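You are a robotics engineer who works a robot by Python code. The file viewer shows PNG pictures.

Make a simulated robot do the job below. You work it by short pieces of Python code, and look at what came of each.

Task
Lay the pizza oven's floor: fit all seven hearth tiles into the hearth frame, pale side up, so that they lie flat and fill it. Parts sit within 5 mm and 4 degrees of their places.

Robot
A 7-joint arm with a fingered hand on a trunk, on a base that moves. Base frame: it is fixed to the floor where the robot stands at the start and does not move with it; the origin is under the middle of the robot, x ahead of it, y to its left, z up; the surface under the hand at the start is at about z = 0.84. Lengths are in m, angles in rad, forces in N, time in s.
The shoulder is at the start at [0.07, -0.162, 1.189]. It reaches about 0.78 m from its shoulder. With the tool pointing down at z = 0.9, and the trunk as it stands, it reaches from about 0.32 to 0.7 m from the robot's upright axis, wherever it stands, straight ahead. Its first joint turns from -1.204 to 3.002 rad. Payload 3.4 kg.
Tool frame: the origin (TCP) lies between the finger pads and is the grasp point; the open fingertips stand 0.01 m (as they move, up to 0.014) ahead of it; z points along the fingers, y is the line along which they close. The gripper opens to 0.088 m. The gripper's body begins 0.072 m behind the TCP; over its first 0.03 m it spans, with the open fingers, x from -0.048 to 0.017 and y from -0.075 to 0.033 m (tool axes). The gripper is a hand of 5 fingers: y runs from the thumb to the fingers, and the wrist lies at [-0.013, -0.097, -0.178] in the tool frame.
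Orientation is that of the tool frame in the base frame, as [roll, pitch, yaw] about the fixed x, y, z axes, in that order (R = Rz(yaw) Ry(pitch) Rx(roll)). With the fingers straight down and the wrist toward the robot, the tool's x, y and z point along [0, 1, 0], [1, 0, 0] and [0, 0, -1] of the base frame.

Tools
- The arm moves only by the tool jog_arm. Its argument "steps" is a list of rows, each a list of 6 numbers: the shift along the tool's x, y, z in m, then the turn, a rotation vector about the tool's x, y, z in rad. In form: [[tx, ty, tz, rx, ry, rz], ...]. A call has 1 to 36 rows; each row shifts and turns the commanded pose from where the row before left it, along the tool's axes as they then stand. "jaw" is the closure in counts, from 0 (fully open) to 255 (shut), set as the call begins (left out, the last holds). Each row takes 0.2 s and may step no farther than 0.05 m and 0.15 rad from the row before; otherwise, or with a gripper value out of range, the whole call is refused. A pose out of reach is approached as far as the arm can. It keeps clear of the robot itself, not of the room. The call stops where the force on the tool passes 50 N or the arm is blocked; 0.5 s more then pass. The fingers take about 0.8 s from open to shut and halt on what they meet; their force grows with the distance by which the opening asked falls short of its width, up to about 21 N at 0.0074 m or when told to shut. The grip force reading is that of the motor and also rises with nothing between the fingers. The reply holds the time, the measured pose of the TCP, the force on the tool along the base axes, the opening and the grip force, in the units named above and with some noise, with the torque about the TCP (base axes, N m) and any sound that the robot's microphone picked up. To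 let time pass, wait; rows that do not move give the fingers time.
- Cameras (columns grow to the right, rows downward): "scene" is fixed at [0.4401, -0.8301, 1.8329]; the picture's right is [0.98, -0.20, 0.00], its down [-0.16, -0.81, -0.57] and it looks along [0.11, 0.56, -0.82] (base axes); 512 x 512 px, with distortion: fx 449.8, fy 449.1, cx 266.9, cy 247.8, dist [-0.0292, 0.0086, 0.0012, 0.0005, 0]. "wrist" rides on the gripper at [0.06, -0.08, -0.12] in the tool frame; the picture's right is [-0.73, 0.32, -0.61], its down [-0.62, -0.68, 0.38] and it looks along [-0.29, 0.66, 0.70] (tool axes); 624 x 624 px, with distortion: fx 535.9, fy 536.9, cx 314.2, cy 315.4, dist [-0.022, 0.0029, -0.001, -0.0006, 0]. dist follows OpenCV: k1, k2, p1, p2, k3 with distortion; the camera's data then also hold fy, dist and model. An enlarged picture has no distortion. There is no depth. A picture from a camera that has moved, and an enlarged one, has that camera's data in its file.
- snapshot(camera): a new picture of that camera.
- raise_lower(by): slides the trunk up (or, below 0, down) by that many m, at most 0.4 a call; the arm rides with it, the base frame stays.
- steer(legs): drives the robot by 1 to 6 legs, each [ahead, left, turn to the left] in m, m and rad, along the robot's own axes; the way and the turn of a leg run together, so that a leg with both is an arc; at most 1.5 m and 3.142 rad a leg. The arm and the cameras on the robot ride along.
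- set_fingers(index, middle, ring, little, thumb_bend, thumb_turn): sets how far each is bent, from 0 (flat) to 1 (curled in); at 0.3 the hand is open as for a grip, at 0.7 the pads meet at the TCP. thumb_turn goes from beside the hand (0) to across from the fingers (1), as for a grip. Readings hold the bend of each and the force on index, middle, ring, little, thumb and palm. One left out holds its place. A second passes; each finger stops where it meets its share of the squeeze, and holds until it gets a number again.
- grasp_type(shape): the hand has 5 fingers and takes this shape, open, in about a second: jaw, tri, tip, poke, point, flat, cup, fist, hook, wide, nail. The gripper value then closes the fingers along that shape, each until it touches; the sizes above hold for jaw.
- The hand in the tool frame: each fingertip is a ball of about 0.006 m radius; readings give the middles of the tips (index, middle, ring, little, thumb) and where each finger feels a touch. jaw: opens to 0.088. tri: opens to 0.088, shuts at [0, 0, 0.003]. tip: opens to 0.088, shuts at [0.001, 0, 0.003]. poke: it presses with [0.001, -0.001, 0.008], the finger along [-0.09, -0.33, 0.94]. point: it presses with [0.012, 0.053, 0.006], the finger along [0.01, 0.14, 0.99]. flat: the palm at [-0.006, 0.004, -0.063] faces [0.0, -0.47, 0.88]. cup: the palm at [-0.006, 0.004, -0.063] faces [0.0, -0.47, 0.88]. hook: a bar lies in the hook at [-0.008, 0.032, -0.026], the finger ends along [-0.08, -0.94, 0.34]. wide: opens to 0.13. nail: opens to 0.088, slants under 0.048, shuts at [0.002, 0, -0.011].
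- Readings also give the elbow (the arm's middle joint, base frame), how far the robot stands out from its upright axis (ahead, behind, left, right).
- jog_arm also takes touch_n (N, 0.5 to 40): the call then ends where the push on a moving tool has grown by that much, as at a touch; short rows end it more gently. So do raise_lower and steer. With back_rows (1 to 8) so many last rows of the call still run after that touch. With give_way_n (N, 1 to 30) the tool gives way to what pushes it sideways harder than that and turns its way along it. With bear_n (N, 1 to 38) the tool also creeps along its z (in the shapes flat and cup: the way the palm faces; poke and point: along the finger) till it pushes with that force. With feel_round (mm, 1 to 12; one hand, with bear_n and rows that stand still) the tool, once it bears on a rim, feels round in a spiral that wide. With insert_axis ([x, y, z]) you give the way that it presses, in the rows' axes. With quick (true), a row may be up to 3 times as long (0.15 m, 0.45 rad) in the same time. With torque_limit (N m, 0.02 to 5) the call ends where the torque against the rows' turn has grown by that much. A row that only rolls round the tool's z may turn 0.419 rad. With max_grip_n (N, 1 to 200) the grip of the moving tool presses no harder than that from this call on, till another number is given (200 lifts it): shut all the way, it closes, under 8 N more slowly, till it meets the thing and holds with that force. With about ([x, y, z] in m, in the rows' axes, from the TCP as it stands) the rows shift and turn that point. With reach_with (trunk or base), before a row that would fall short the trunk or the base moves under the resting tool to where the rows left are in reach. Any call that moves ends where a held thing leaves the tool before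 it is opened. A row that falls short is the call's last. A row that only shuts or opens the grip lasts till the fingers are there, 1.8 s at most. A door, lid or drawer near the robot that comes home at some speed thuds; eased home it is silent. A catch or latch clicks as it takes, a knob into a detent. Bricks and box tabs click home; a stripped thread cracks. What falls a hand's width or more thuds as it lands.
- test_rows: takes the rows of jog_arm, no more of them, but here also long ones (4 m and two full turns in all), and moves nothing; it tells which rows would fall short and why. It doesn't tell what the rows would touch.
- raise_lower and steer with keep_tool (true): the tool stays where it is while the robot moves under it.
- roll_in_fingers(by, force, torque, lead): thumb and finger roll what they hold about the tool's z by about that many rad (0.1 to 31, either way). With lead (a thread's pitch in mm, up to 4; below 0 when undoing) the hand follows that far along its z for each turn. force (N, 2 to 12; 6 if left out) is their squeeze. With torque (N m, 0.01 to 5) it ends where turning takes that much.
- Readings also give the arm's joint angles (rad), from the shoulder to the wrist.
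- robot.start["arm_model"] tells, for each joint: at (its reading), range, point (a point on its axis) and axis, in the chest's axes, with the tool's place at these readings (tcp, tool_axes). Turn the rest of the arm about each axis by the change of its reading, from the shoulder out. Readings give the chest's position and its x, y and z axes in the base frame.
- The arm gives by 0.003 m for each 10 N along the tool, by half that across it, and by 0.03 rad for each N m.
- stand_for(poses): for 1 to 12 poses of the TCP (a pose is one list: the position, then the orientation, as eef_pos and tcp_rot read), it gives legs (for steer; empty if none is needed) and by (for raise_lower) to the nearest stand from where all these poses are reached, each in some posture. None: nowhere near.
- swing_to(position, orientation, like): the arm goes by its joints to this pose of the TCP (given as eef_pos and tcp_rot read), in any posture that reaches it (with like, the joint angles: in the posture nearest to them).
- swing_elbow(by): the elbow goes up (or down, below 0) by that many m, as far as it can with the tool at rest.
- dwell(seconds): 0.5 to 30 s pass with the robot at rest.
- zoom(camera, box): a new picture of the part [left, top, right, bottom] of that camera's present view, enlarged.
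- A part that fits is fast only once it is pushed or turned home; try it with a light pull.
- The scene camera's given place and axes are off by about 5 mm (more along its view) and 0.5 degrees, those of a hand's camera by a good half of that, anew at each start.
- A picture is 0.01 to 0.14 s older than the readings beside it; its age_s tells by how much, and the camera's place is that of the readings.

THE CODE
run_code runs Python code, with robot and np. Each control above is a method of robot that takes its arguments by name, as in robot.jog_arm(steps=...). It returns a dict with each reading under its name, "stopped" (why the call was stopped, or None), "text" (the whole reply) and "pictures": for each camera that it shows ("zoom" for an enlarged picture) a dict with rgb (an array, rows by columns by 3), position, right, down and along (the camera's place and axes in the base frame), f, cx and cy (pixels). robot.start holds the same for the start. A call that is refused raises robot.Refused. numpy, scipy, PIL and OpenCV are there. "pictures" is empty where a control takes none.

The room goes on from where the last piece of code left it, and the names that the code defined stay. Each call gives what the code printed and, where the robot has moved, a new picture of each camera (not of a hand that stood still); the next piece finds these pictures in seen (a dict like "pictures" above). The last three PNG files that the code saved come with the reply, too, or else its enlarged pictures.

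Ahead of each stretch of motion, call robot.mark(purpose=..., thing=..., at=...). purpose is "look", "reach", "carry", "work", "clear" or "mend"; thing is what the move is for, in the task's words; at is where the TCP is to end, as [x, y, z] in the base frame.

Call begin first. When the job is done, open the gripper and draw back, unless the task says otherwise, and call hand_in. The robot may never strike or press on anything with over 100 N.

Request:
begin()

```text
The code runs in /workdir/runs/start0.
time_s: 0.0
eef_pos: [0.4383, -0.0638, 1.1683]
tcp_rot: [-3.141, -0.002, 1.572]
wrist_force: [-0.4, 0.3, -0.9]
ft_torque: [0.02, 0.01, -0.02]
grip_width: 0.0879
grip_force: 0.1
shape: jaw
bend: [0.3, 0.3, 0.3, 0.3, 0.3, 0.97]
finger forces: [0.1, 0.0, 0.1, 0.1, 0.0, 0.0]
fingertips: [[0.0056, 0.049, 0.0023], [-0.0093, 0.0498, 0.0024], [-0.023, 0.0503, 0.0005], [-0.0363, 0.0479, -0.0159], [-0.0007, -0.0493, 0.001]]
joint angles: [2.407, 0.627, -1.943, 2.147, 1.56, -1.271, 1.494]
elbow: [0.2562, -0.3182, 1.3782]
trunk travel left (down, up): [-0.675, 0.265]
robot x, y, heading: [0.0048, -0.0003, -0.001]
stands out: [0.502, 0.261, 0.261, 0.392]
chest position: [0.0006, -0.0012, 1.1898]
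chest axes: [[1.0, 0.0, -0.0006], [0.0, 1.0, 0.0014], [0.0006, -0.0014, 1.0]]
at 0 s; pictures: scene, wrist
```

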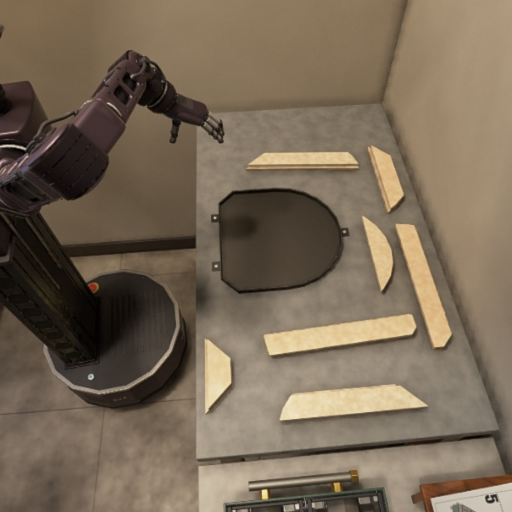

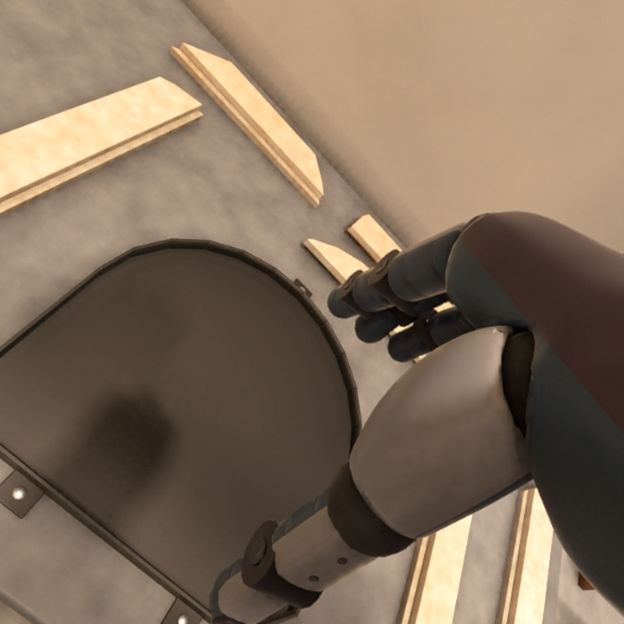

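```python
import numpy as np, cv2, json
from PIL import Image
print(robot.start.keys())
for k,v in robot.start.items():
    if k not in('pictures',): print(k, v if k!='text' else '')
for c,p in robot.start['pictures'].items():
    print(c,{k:(v if k!='rgb' else v.shape) for k,v in p.items()})
Z={}
def zm(name,box,cam='scene'):
    r=robot.zoom(camera=cam,box=box)
    p=r['pictures']['zoom']; Z[name]=p
    print(name,{k:(v if k!='rgb' else v.shape) for k,v in p.items()})
    Image.fromarray(p['rgb']).save(name+'.png')
    return p
zm('all',[180,120,480,440])
zm('frame',[200,165,360,325])
```

```text
dict_keys(['stopped', 'text', 'time_s', 'eef_pos', 'tcp_rot', 'wrist_force', 'ft_torque', 'grip_width', 'grip_force', 'shape', 'bend', 'finger forces', 'fingertips', 'joint angles', 'elbow', 'trunk travel left (down, up)', 'robot x, y, heading', 'stands out', 'chest position', 'chest axes', 'pictures', 'arm_model'])
stopped None
text 
time_s 0.0
eef_pos [0.4383, -0.0638, 1.1683]
tcp_rot [-3.141, -0.002, 1.572]
wrist_force [-0.4, 0.3, -0.9]
ft_torque [0.02, 0.01, -0.02]
grip_width 0.0879
grip_force 0.1
shape jaw
bend [0.3, 0.3, 0.3, 0.3, 0.3, 0.97]
finger forces [0.1, 0.0, 0.1, 0.1, 0.0, 0.0]
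fingertips [[0.0056, 0.049, 0.0023], [-0.0093, 0.0498, 0.0024], [-0.023, 0.0503, 0.0005], [-0.0363, 0.0479, -0.0159], [-0.0007, -0.0493, 0.001]]
joint angles [2.407, 0.627, -1.943, 2.147, 1.56, -1.271, 1.494]
elbow [0.2562, -0.3182, 1.3782]
trunk travel left (down, up) [-0.675, 0.265]
robot x, y, heading [0.0048, -0.0003, -0.001]
stands out [0.502, 0.261, 0.261, 0.392]
chest position [0.0006, -0.0012, 1.1898]
chest axes [[1.0, 0.0, -0.0006], [0.0, 1.0, 0.0014], [0.0006, -0.0014, 1.0]]
arm_model {'at': [2.40663, 0.62588, -1.94238, 2.14763, 1.5605, -1.27077, 1.49453], 'range': [[-1.15192, 2.96706], [-0.40143, 2.56563], [-2.56563, 2.56563], [0.03491, 2.51327], [-2.86234, 2.86234], [-1.41372, 1.41372], [-3.00197, 3.00197]], 'point': [[0.0693, -0.0934, 0.0002], [0.0693, -0.16, 0.0003], [0.1197, -0.2142, 0.0561], [0.2552, -0.3191, 0.191], [0.2979, -0.2418, 0.1917], [0.3398, -0.0728, 0.1573], [0.3729, -0.0729, 0.1134]], 'axis': [[0.0, -1.0, 0.0014], [0.7422, -0.0009, -0.6701], [0.5431, -0.5849, 0.6024], [-0.549, 0.2954, 0.7818], [0.2363, 0.9522, -0.1938], [0.796, -0.0753, 0.6006], [0.6023, -0.0015, -0.7983]], 'slides': [False, False, False, False, False, False, False], 'tcp': [0.4368, -0.0605, -0.0205], 'tool_axes': [[0.0001, 1.0, -0.0018], [1.0, -0.0001, 0.0005], [0.0005, -0.0018, -1.0]]}
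scene {'position': array([ 0.4401, -0.8301,  1.8329]), 'right': array([ 0.9803, -0.1974,  0.    ]), 'down': array([-0.1624, -0.8063, -0.5688]), 'along': array([ 0.1123,  0.5576, -0.8225]), 'f': 449.8, 'cx': 266.9, 'cy': 247.8, 'fy': 449.1, 'dist': array([-0.0292,  0.0086,  0.0012,  0.0005,  0.    ]), 'model': 'radial', 'age_s': 0.018, 'rgb': (512, 512, 3)}
wrist {'position': array([ 0.3578, -0.0045,  1.2892]), 'right': array([ 0.324 , -0.7271,  0.6054]), 'down': array([-0.6818, -0.623 , -0.3834]), 'along': array([ 0.6559, -0.2885, -0.6975]), 'f': 535.9, 'cx': 314.2, 'cy': 315.4, 'fy': 536.9, 'dist': array([-0.022 ,  0.0029, -0.001 , -0.0006,  0.    ]), 'model': 'radial', 'age_s': 0.037, 'rgb': (624, 624, 3)}
all {'position': array([ 0.4401, -0.8301,  1.8329]), 'right': array([ 0.9803, -0.1974,  0.    ]), 'down': array([-0.1624, -0.8063, -0.5688]), 'along': array([ 0.1123,  0.5576, -0.8225]), 'f': 712.4, 'cx': 154.9, 'cy': 204.6, 'age_s': 0.018, 'rgb': (512, 512, 3)}
frame {'position': array([ 0.4401, -0.8301,  1.8329]), 'right': array([ 0.9803, -0.1974,  0.    ]), 'down': array([-0.1624, -0.8063, -0.5688]), 'along': array([ 0.1123,  0.5576, -0.8225]), 'f': 1434.2, 'cx': 214.0, 'cy': 265.1, 'age_s': 0.018, 'rgb': (512, 512, 3)}
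at 0 s; pictures: all.png, frame.png
```

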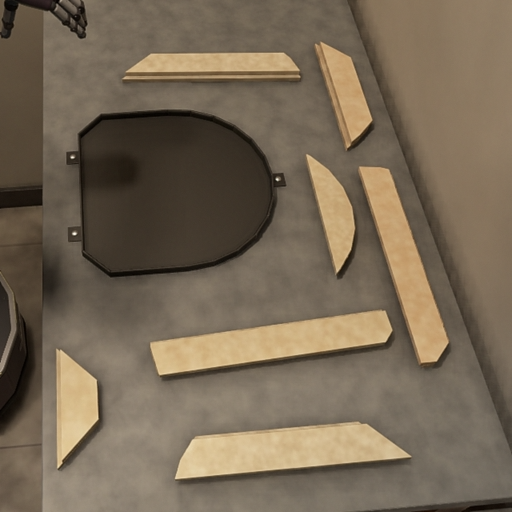

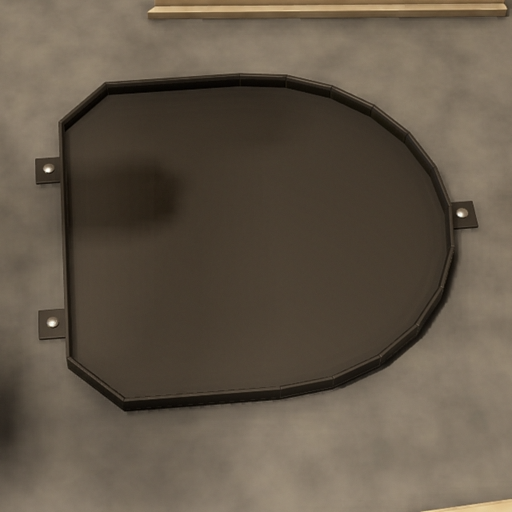

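```python
boxes={'A':[240,100,365,225],'B':[345,135,431,221],'C':[335,210,421,296],'D':[360,218,495,353],'E':[258,258,422,422],'F':[178,333,264,419],'G':[275,325,433,483]}
for k,b in boxes.items(): zm(k,b)
def mont(names,out):
    ims=[Z[n]['rgb'] for n in names]
    Image.fromarray(np.hstack(ims)).save(out)
mont(['A','B'],'m1.png');mont(['C','D'],'m2.png');mont(['E','F','G'],'m3.png')
```

```text
A {'position': array([ 0.4401, -0.8301,  1.8329]), 'right': array([ 0.9803, -0.1974,  0.    ]), 'down': array([-0.1624, -0.8063, -0.5688]), 'along': array([ 0.1123,  0.5576, -0.8225]), 'f': 1828.3, 'cx': 110.5, 'cy': 604.9, 'age_s': 0.018, 'rgb': (512, 512, 3)}
B {'position': array([ 0.4401, -0.8301,  1.8329]), 'right': array([ 0.9803, -0.1974,  0.    ]), 'down': array([-0.1624, -0.8063, -0.5688]), 'along': array([ 0.1123,  0.5576, -0.8225]), 'f': 2652.0, 'cx': -461.0, 'cy': 670.4, 'age_s': 0.018, 'rgb': (512, 512, 3)}
C {'position': array([ 0.4401, -0.8301,  1.8329]), 'right': array([ 0.9803, -0.1974,  0.    ]), 'down': array([-0.1624, -0.8063, -0.5688]), 'along': array([ 0.1123,  0.5576, -0.8225]), 'f': 2665.0, 'cx': -403.8, 'cy': 225.4, 'age_s': 0.018, 'rgb': (512, 512, 3)}
D {'position': array([ 0.4401, -0.8301,  1.8329]), 'right': array([ 0.9803, -0.1974,  0.    ]), 'down': array([-0.1624, -0.8063, -0.5688]), 'along': array([ 0.1123,  0.5576, -0.8225]), 'f': 1688.1, 'cx': -349.9, 'cy': 113.7, 'age_s': 0.018, 'rgb': (512, 512, 3)}
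E {'position': array([ 0.4401, -0.8301,  1.8329]), 'right': array([ 0.9803, -0.1974,  0.    ]), 'down': array([-0.1624, -0.8063, -0.5688]), 'along': array([ 0.1123,  0.5576, -0.8225]), 'f': 1394.2, 'cx': 28.0, 'cy': -31.7, 'age_s': 0.018, 'rgb': (512, 512, 3)}
F {'position': array([ 0.4401, -0.8301,  1.8329]), 'right': array([ 0.9803, -0.1974,  0.    ]), 'down': array([-0.1624, -0.8063, -0.5688]), 'along': array([ 0.1123,  0.5576, -0.8225]), 'f': 2654.6, 'cx': 528.0, 'cy': -504.1, 'age_s': 0.018, 'rgb': (512, 512, 3)}
G {'position': array([ 0.4401, -0.8301,  1.8329]), 'right': array([ 0.9803, -0.1974,  0.    ]), 'down': array([-0.1624, -0.8063, -0.5688]), 'along': array([ 0.1123,  0.5576, -0.8225]), 'f': 1438.0, 'cx': -24.7, 'cy': -247.3, 'age_s': 0.018, 'rgb': (512, 512, 3)}
at 0 s; pictures: m1.png, m2.png, m3.png
```

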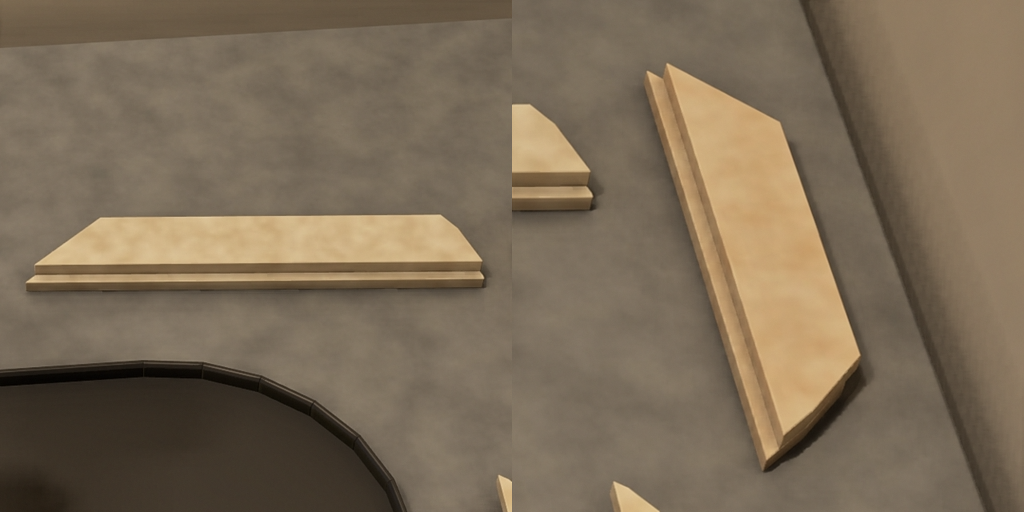

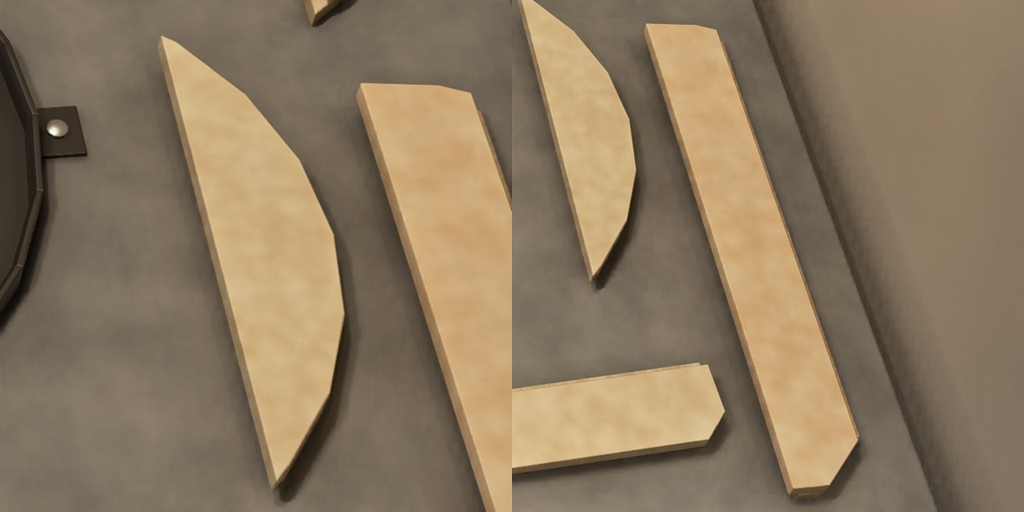

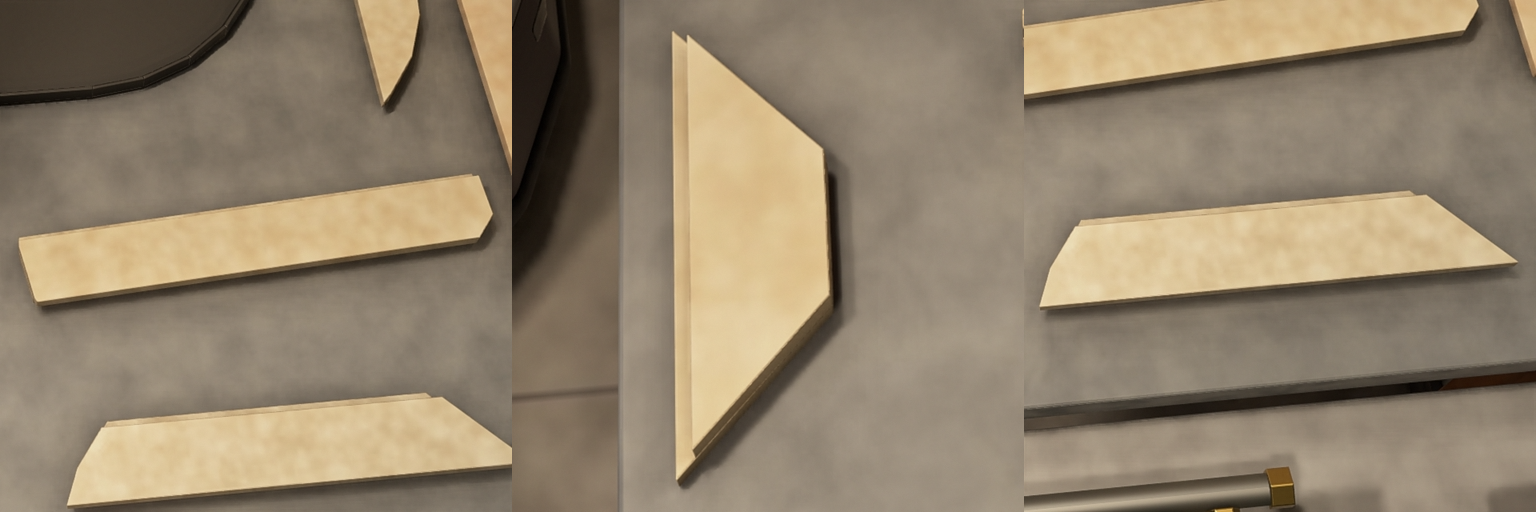

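```python
def proj(p,P):
    P=np.asarray(P,float); d=P-p['position']
    R=np.array([p['right'],p['down'],p['along']])
    c=d@R.T
    x=c[...,0]/c[...,2]; y=c[...,1]/c[...,2]
    if 'dist' in p:
        k1,k2,p1,p2,k3=p['dist']; r2=x*x+y*y; s=1+k1*r2+k2*r2**2+k3*r2**3
        x,y=x*s+2*p1*x*y+p2*(r2+2*x*x), y*s+p1*(r2+2*y*y)+2*p2*x*y
    return np.stack([p['f']*x+p['cx'],p.get('fy',p['f'])*y+p['cy']],-1)
def ray(p,uv):
    uv=np.asarray(uv,float)
    x=(uv[...,0]-p['cx'])/p['f']; y=(uv[...,1]-p['cy'])/p.get('fy',p['f'])
    if 'dist' in p:
        k1,k2,p1,p2,k3=p['dist']; x0,y0=x.copy(),y.copy()
        for _ in range(8):
            r2=x*x+y*y; s=1+k1*r2+k2*r2**2+k3*r2**3
            x,y=(x0-2*p1*x*y-p2*(r2+2*x*x))/s,(y0-p1*(r2+2*y*y)-2*p2*x*y)/s
    R=np.array([p['right'],p['down'],p['along']])
    return np.stack([x,y,np.ones_like(x)],-1)@np.linalg.inv(R).T
def back(p,uv,z):
    d=ray(p,uv); t=(z-p['position'][2])/d[...,2]
    return p['position']+d*t[...,None]
def zooms(region,cam='scene',s=86,st=76):
    out=[]
    for v in range(region[1],region[3]-10,st):
        for u in range(region[0],region[2]-10,st):
            out.append(robot.zoom(camera=cam,box=[u,v,u+s,v+s])['pictures']['zoom'])
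    return out
def ortho(ps,xr,yr,z,res=0.001):
    # right = +x, up = +y
    xs=np.arange(xr[0],xr[1],res); ys=np.arange(yr[1],yr[0],-res)
    X,Y=np.meshgrid(xs,ys); P=np.stack([X,Y,np.full_like(X,z)],-1)
    acc=np.zeros(X.shape+(3,)); W=np.zeros(X.shape)
    for p in ps:
        uv=proj(p,P).astype(np.float32); h,w=p['rgb'].shape[:2]
        wt=np.clip(np.minimum(np.minimum(uv[...,0],w-1-uv[...,0]),np.minimum(uv[...,1],h-1-uv[...,1])),0,40)
        wt=wt*(((P-p['position'])@p['along'])>0)
        im=cv2.remap(p['rgb'],uv[...,0],uv[...,1],cv2.INTER_LINEAR)
        acc+=im*wt[...,None]; W+=wt
    return (acc/np.maximum(W,1e-6)[...,None]).astype(np.uint8)
S0=zooms([190,135,470,440])
print(len(S0))
o=ortho(S0,(0.3,1.15),(-0.75,0.4),0.86)
Image.fromarray(o).save('ortho.png')
```

```text
16
at 0 s; pictures: ortho.png
```

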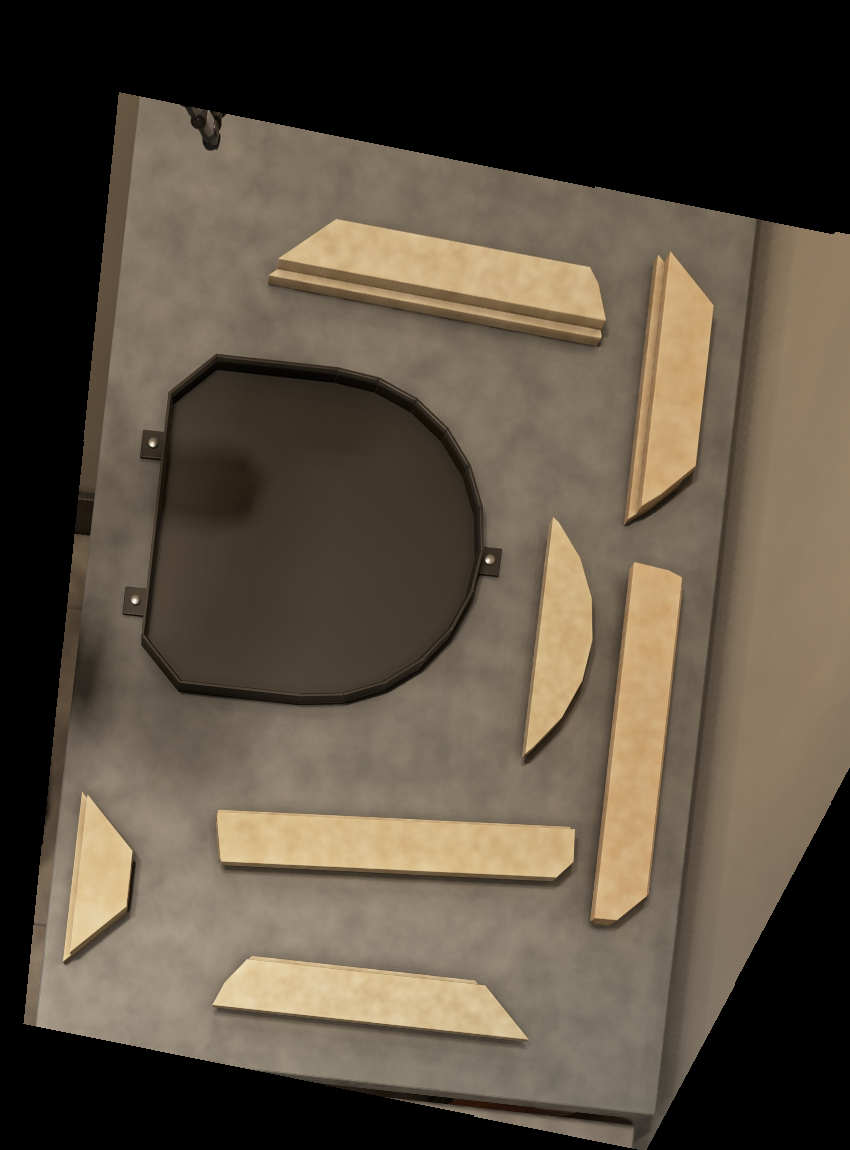

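```python
W0=robot.snapshot(camera='wrist')['pictures']['wrist']
zm('wA',[110,45,230,165],'wrist')
zm('wB1',[150,20,260,130],'wrist')
zm('wB2',[260,120,370,230],'wrist')
zm('wC',[280,200,390,310],'wrist')
zm('wF1',[0,430,110,540],'wrist')
zm('wE',[380,490,510,620],'wrist')
mont(['wA','wB1'],'m1.png');mont(['wB2','wC'],'m2.png');mont(['wF1','wE'],'m3.png')
```

```text
wA {'position': array([ 0.3578, -0.0045,  1.2892]), 'right': array([ 0.324 , -0.7271,  0.6054]), 'down': array([-0.6818, -0.623 , -0.3834]), 'along': array([ 0.6559, -0.2885, -0.6975]), 'f': 2757.9, 'cx': 1057.7, 'cy': 1397.3, 'age_s': 0.037, 'rgb': (624, 624, 3)}
wB1 {'position': array([ 0.3578, -0.0045,  1.2892]), 'right': array([ 0.324 , -0.7271,  0.6054]), 'down': array([-0.6818, -0.623 , -0.3834]), 'along': array([ 0.6559, -0.2885, -0.6975]), 'f': 3003.6, 'cx': 927.0, 'cy': 1662.7, 'age_s': 0.037, 'rgb': (624, 624, 3)}
wB2 {'position': array([ 0.3578, -0.0045,  1.2892]), 'right': array([ 0.324 , -0.7271,  0.6054]), 'down': array([-0.6818, -0.623 , -0.3834]), 'along': array([ 0.6559, -0.2885, -0.6975]), 'f': 3034.7, 'cx': 307.0, 'cy': 1106.5, 'age_s': 0.037, 'rgb': (624, 624, 3)}
wC {'position': array([ 0.3578, -0.0045,  1.2892]), 'right': array([ 0.324 , -0.7271,  0.6054]), 'down': array([-0.6818, -0.623 , -0.3834]), 'along': array([ 0.6559, -0.2885, -0.6975]), 'f': 3036.9, 'cx': 193.9, 'cy': 653.8, 'age_s': 0.037, 'rgb': (624, 624, 3)}
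wF1 {'position': array([ 0.3578, -0.0045,  1.2892]), 'right': array([ 0.324 , -0.7271,  0.6054]), 'down': array([-0.6818, -0.623 , -0.3834]), 'along': array([ 0.6559, -0.2885, -0.6975]), 'f': 2971.1, 'cx': 1760.5, 'cy': -636.0, 'age_s': 0.037, 'rgb': (624, 624, 3)}
wE {'position': array([ 0.3578, -0.0045,  1.2892]), 'right': array([ 0.324 , -0.7271,  0.6054]), 'down': array([-0.6818, -0.623 , -0.3834]), 'along': array([ 0.6559, -0.2885, -0.6975]), 'f': 2518.0, 'cx': -308.8, 'cy': -822.0, 'age_s': 0.037, 'rgb': (624, 624, 3)}
at 0 s; pictures: m1.png, m2.png, m3.png
```

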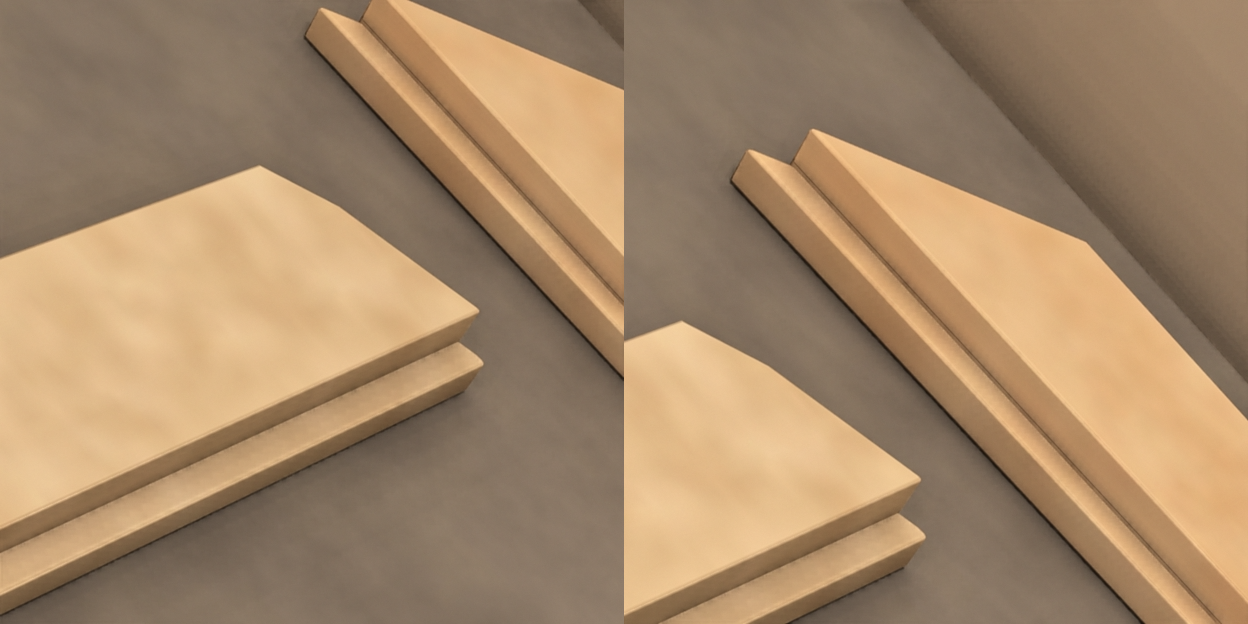

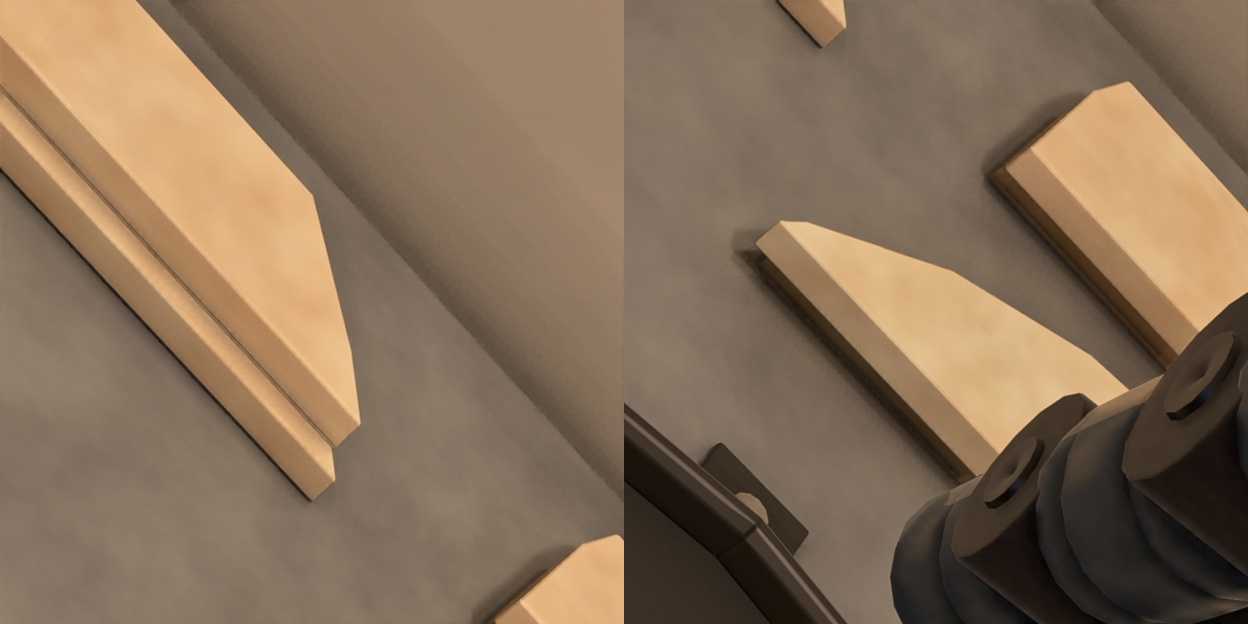

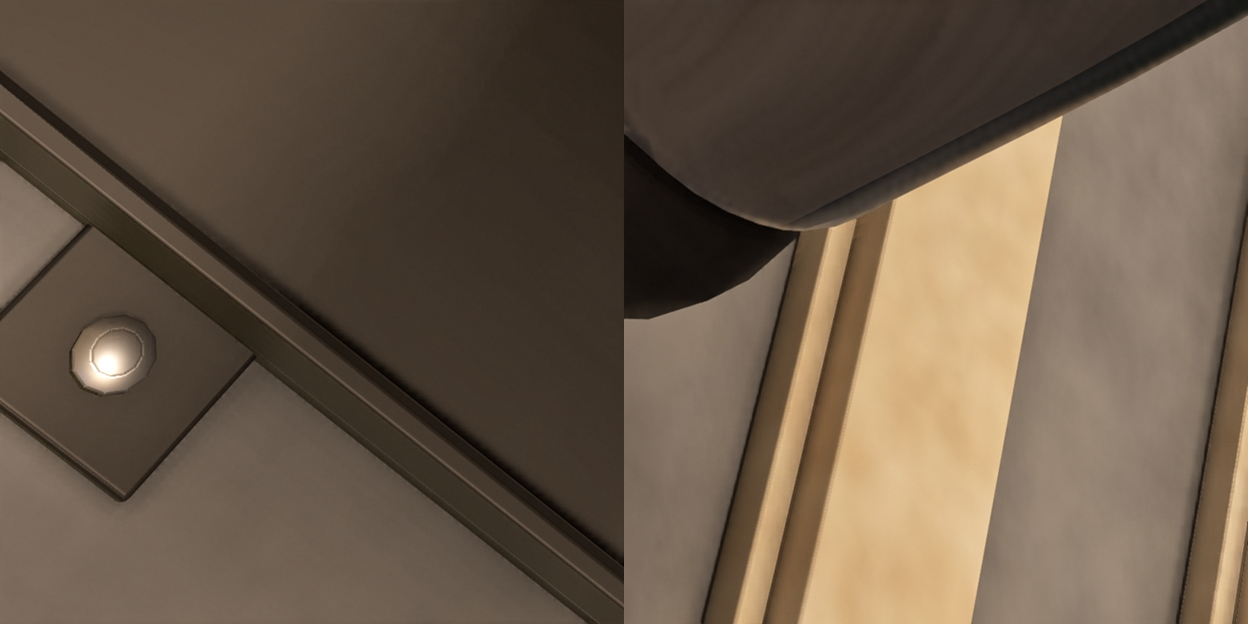

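```python
def tri(obs):
    A=np.zeros((3,3));b=np.zeros(3);L=[]
    for p,uv in obs:
        d=ray(p,np.array(uv,float));d/=np.linalg.norm(d);M=np.eye(3)-np.outer(d,d);A+=M;b+=M@p['position'];L.append((M,p['position']))
    X=np.linalg.solve(A,b)
    return X,[float(np.linalg.norm(M@(X-o))) for M,o in L]
np.set_printoptions(precision=4,suppress=True,linewidth=160)
T=[('A top',('B',(589-512,172)),('wA',(479,311))),
('A inner',('B',(587-512,186)),('wA',(459,342))),
('A ledge',('B',(592-512,196)),('wA',(483,364))),
('A bot',('B',(590-512,209)),('wA',(463,392))),
('A top2',('B',(529-512,104)),('wA',(260,166))),
('B topN',('B',(667-512,63)),('wB1',(813-624,129))),
('B ledgeN',('B',(647-512,71)),('wB1',(749-624,150))),
('B botN',('B',(644-512,84)),('wB1',(731-624,180))),
('B topNE',('B',(780-512,122)),('wB1',(1086-624,242))),
('B topSE',('B',(860-512,355)),('wB2',(313,195))),
('B topS',('B',(783-512,434)),('wB2',(360,423))),
('B botS',('B',(764-512,471)),('wB2',(312,501))),
('C topN',('C',(163,36)),('wC',(781-624,221))),
('D topNW',('C',(361,84)),('wC',(1031-624,146))),
('D topNE',('C',(471,93)),('wC',(1129-624,82))),
('bolt',('frame',(48,169)),('wF1',(116,352))),
('tab',('frame',(36,184)),('wF1',(124,497))),
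]
for n,a,b in T:
    X,e=tri([(Z[a[0]],a[1]),(Z[b[0]],b[1])]);print(n,X,np.round(e,4))
zm('f1',[205,180,265,240]);zm('f2',[205,245,265,305]);zm('f3',[300,195,360,255]);zm('f4',[255,175,315,235])
mont(['f1','f2'],'m1.png');mont(['f3','f4'],'m2.png')
zm('wf2',[110,210,230,330],'wrist');zm('wf3',[0,270,120,390],'wrist');mont(['wf2','wf3'],'m3.png')
```

```text
A top [0.8968 0.0661 0.8695] [0.0039 0.0039]
A inner [0.8973 0.066  0.8591] [0.0043 0.0043]
A ledge [0.8978 0.0591 0.8588] [0.0043 0.0043]
A bot [0.8983 0.0593 0.8487] [0.0047 0.0047]
A top2 [0.8811 0.118  0.8703] [0.0043 0.0043]
B topN [0.9614 0.1335 0.8693] [0.0046 0.0046]
B ledgeN [0.9551 0.141  0.8582] [0.0046 0.0046]
B botN [0.9553 0.1411 0.8489] [0.0046 0.0046]
B topNE [1.004  0.0803 0.8693] [0.0046 0.0046]
B topSE [ 0.986  -0.0772  0.8696] [0.0041 0.0041]
B topS [ 0.9328 -0.1158  0.8694] [0.0036 0.0036]
B botS [ 0.9261 -0.1207  0.849 ] [0.004 0.004]
C topN [ 0.8467 -0.127   0.8688] [0.0034 0.0034]
D topNW [ 0.9266 -0.1713  0.8686] [0.0032 0.0032]
D topNE [ 0.973  -0.187   0.8692] [0.0038 0.0038]
bolt [ 0.4518 -0.0393  0.8551] [0.0004 0.0004]
tab [ 0.4392 -0.0511  0.8518] [0.0006 0.0006]
f1 {'position': array([ 0.4401, -0.8301,  1.8329]), 'right': array([ 0.9803, -0.1974,  0.    ]), 'down': array([-0.1624, -0.8063, -0.5688]), 'along': array([ 0.1123,  0.5576, -0.8225]), 'f': 3824.4, 'cx': 527.4, 'cy': 578.5, 'age_s': 0.018, 'rgb': (512, 512, 3)}
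f2 {'position': array([ 0.4401, -0.8301,  1.8329]), 'right': array([ 0.9803, -0.1974,  0.    ]), 'down': array([-0.1624, -0.8063, -0.5688]), 'along': array([ 0.1123,  0.5576, -0.8225]), 'f': 3829.8, 'cx': 527.5, 'cy': 23.8, 'age_s': 0.018, 'rgb': (512, 512, 3)}
f3 {'position': array([ 0.4401, -0.8301,  1.8329]), 'right': array([ 0.9803, -0.1974,  0.    ]), 'down': array([-0.1624, -0.8063, -0.5688]), 'along': array([ 0.1123,  0.5576, -0.8225]), 'f': 3824.4, 'cx': -281.1, 'cy': 450.5, 'age_s': 0.018, 'rgb': (512, 512, 3)}
f4 {'position': array([ 0.4401, -0.8301,  1.8329]), 'right': array([ 0.9803, -0.1974,  0.    ]), 'down': array([-0.1624, -0.8063, -0.5688]), 'along': array([ 0.1123,  0.5576, -0.8225]), 'f': 3824.4, 'cx': 101.9, 'cy': 621.1, 'age_s': 0.018, 'rgb': (512, 512, 3)}
wf2 {'position': array([ 0.3578, -0.0045,  1.2892]), 'right': array([ 0.324 , -0.7271,  0.6054]), 'down': array([-0.6818, -0.623 , -0.3834]), 'along': array([ 0.6559, -0.2885, -0.6975]), 'f': 2774.6, 'cx': 1060.1, 'cy': 546.9, 'age_s': 0.037, 'rgb': (624, 624, 3)}
wf3 {'position': array([ 0.3578, -0.0045,  1.2892]), 'right': array([ 0.324 , -0.7271,  0.6054]), 'down': array([-0.6818, -0.623 , -0.3834]), 'along': array([ 0.6559, -0.2885, -0.6975]), 'f': 2745.0, 'cx': 1620.7, 'cy': 235.6, 'age_s': 0.037, 'rgb': (624, 624, 3)}
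at 0 s; pictures: wf2.png, wf3.png, m3.png
```

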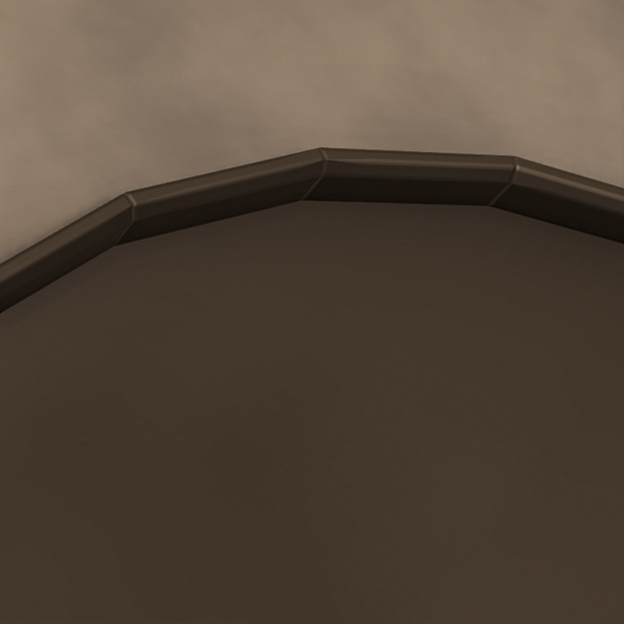

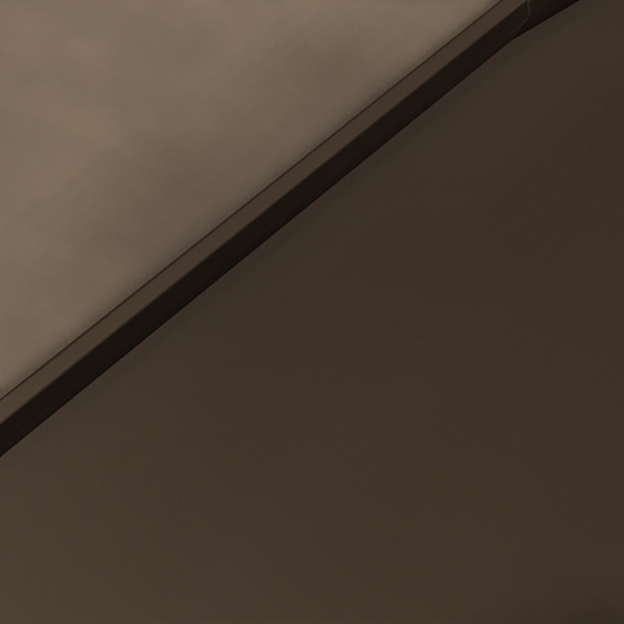

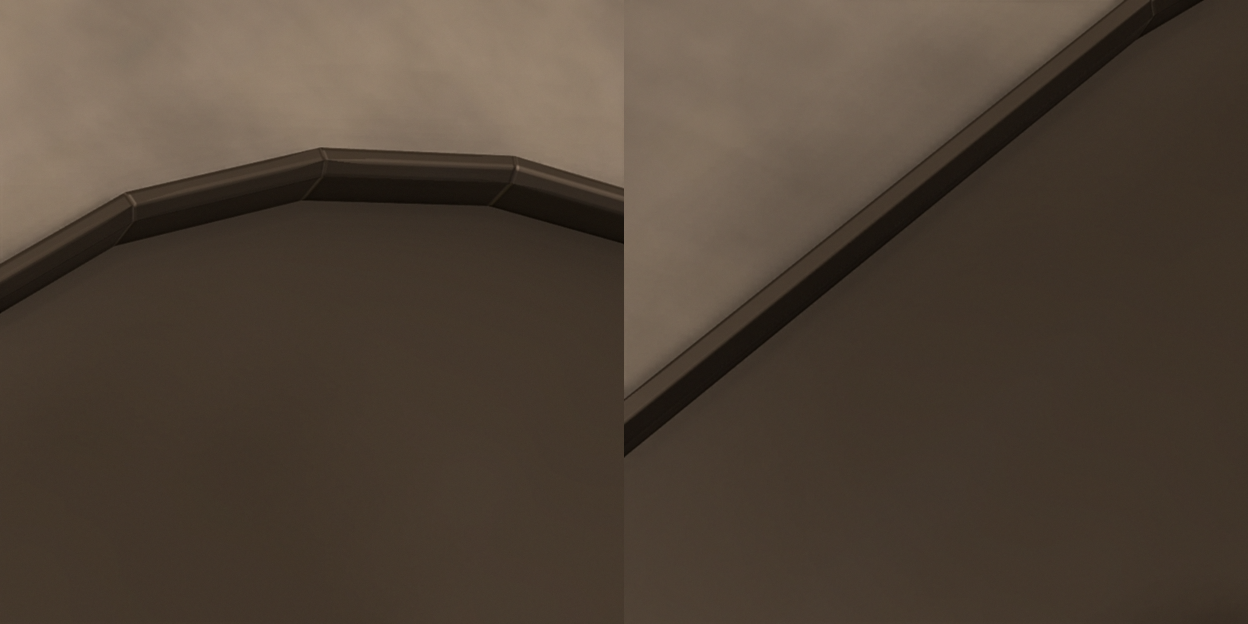

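```python
def bright(a,g=0.55,k=1.4): return np.clip((a/255.)**g*255*k-40,0,255).astype(np.uint8)
def up(a,s): return cv2.resize(a,None,fx=s,fy=s,interpolation=cv2.INTER_CUBIC)
Image.fromarray(np.hstack([up(bright(Z[n]['rgb']),1.5) for n in ['f1','f2']])).save('m1.png')
Image.fromarray(np.hstack([up(bright(Z[n]['rgb']),1.5) for n in ['f4','f3']])).save('m2.png')
Image.fromarray(up(bright(Z['wf2']['rgb'])[100:300,60:560],3)).save('m3.png')
```

```text
at 0 s; pictures: m1.png, m2.png, m3.png
```

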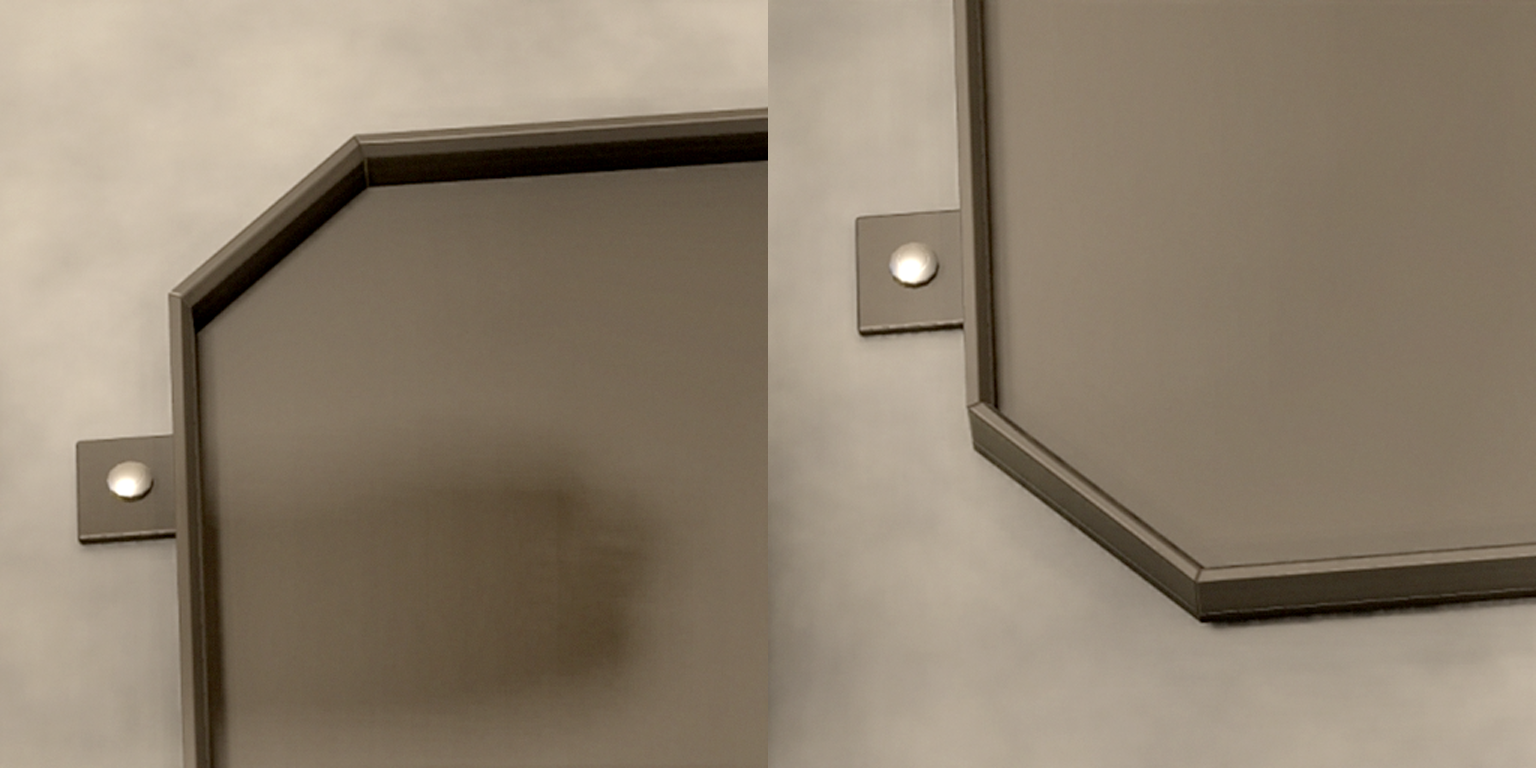

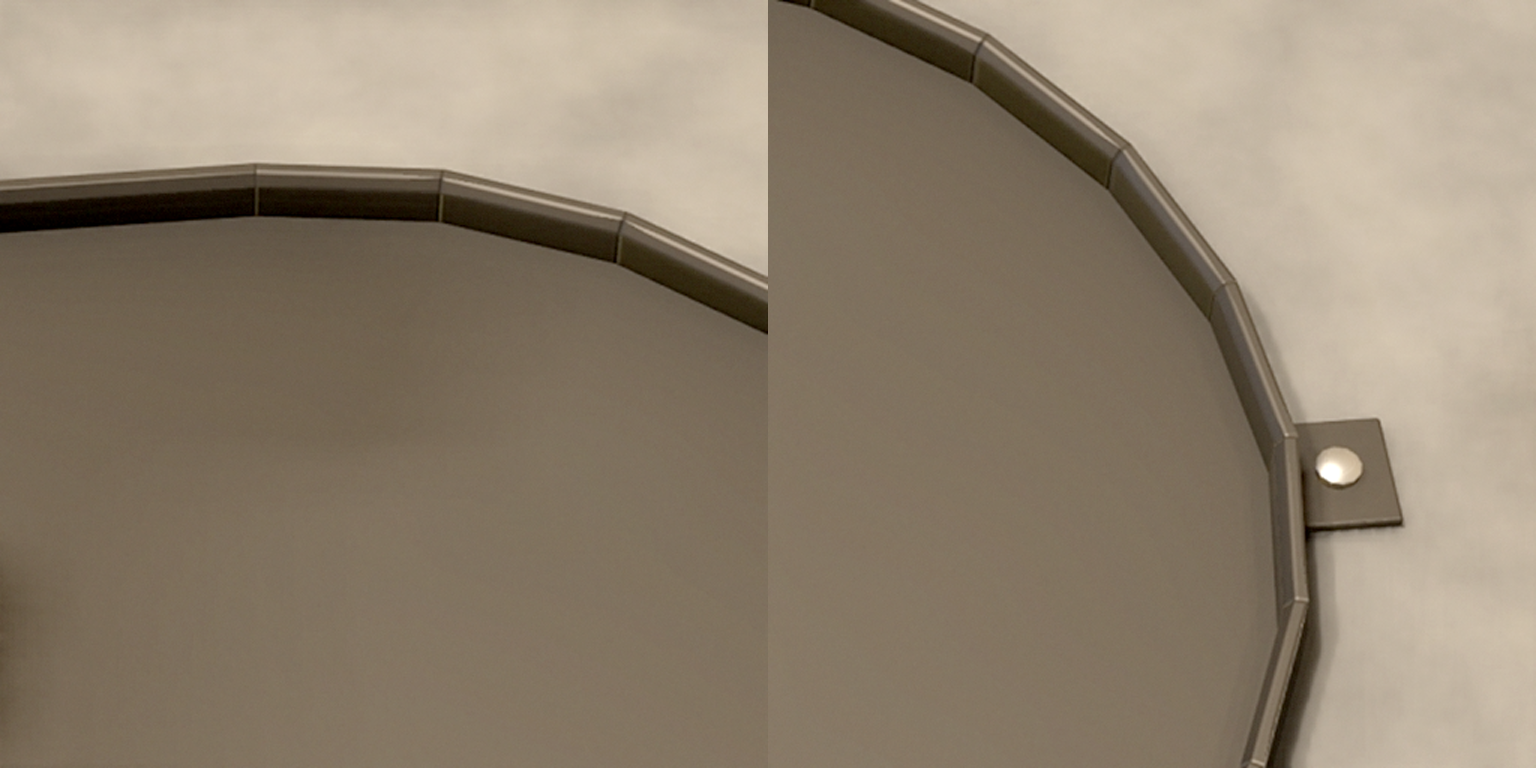

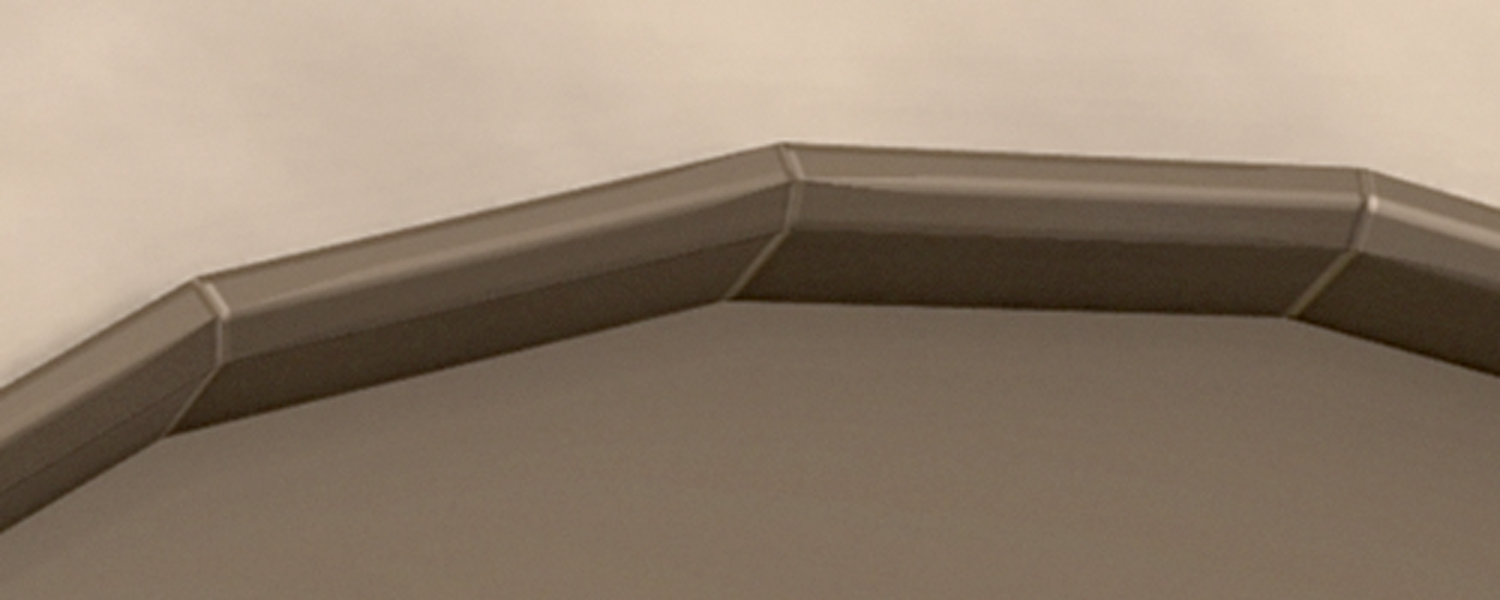

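```python
from scipy.spatial.transform import Rotation as Rot
def pose(r): return np.array(r['eef_pos']),Rot.from_euler('xyz',r['tcp_rot']).as_matrix()
p0,R0=pose(robot.start)
tips=p0+np.array(robot.start['fingertips'])@R0.T
h=zm('hand',[160,90,235,165])
im=up(bright(h['rgb'],0.7,1.3),2).copy()
for t in tips:
    u=proj(h,t)*2+0.5; r=0.006*h['f']/((t-h['position'])@h['along'])*2
    cv2.circle(im,tuple(int(round(x)) for x in u),int(r),(0,255,0),1); print(u,r)
Image.fromarray(im).save('m1.png')
im=up(bright(W0['rgb'],0.7,1.3),2).copy()
for t in tips:
    u=proj(W0,t)*2+0.5; r=0.006*W0['f']/((t-W0['position'])@W0['along'])*2
    cv2.circle(im,tuple(int(round(x)) for x in u),int(r),(0,255,0),1); print(u,r)
Image.fromarray(im).save('m2.png')
zm('f5',[295,235,355,295]);zm('f6',[255,250,315,310])
Image.fromarray(np.hstack([up(bright(Z[n]['rgb']),1.5) for n in ['f6','f5']])).save('m3.png')
```

```text
hand {'position': array([ 0.4401, -0.8301,  1.8329]), 'right': array([ 0.9803, -0.1974,  0.    ]), 'down': array([-0.1624, -0.8063, -0.5688]), 'along': array([ 0.1123,  0.5576, -0.8225]), 'f': 3028.7, 'cx': 725.8, 'cy': 1071.4, 'age_s': 0.018, 'rgb': (512, 512, 3)}
[799.0054 600.1258] 36.92461573263248
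[816.8053 661.4858] 37.23132812627358
[830.9341 709.5172] 37.58255000952566
[818.9843 689.1079] 38.42372501102096
[193.7216 702.4932] 37.524114032216964
[665.4669 587.3302] 34.50884244643082
[726.2367 637.7109] 33.620202265581504
[786.7852 678.8303] 33.10327114570366
[903.2056 702.1885] 34.736023926698834
[ 455.3189 1176.9381] 52.369495523126616
f5 {'position': array([ 0.4401, -0.8301,  1.8329]), 'right': array([ 0.9803, -0.1974,  0.    ]), 'down': array([-0.1624, -0.8063, -0.5688]), 'along': array([ 0.1123,  0.5576, -0.8225]), 'f': 3829.8, 'cx': -239.1, 'cy': 109.3, 'age_s': 0.018, 'rgb': (512, 512, 3)}
f6 {'position': array([ 0.4401, -0.8301,  1.8329]), 'right': array([ 0.9803, -0.1974,  0.    ]), 'down': array([-0.1624, -0.8063, -0.5688]), 'along': array([ 0.1123,  0.5576, -0.8225]), 'f': 3829.8, 'cx': 101.7, 'cy': -18.9, 'age_s': 0.018, 'rgb': (512, 512, 3)}
at 0 s; pictures: f5.png, f6.png, m3.png
```

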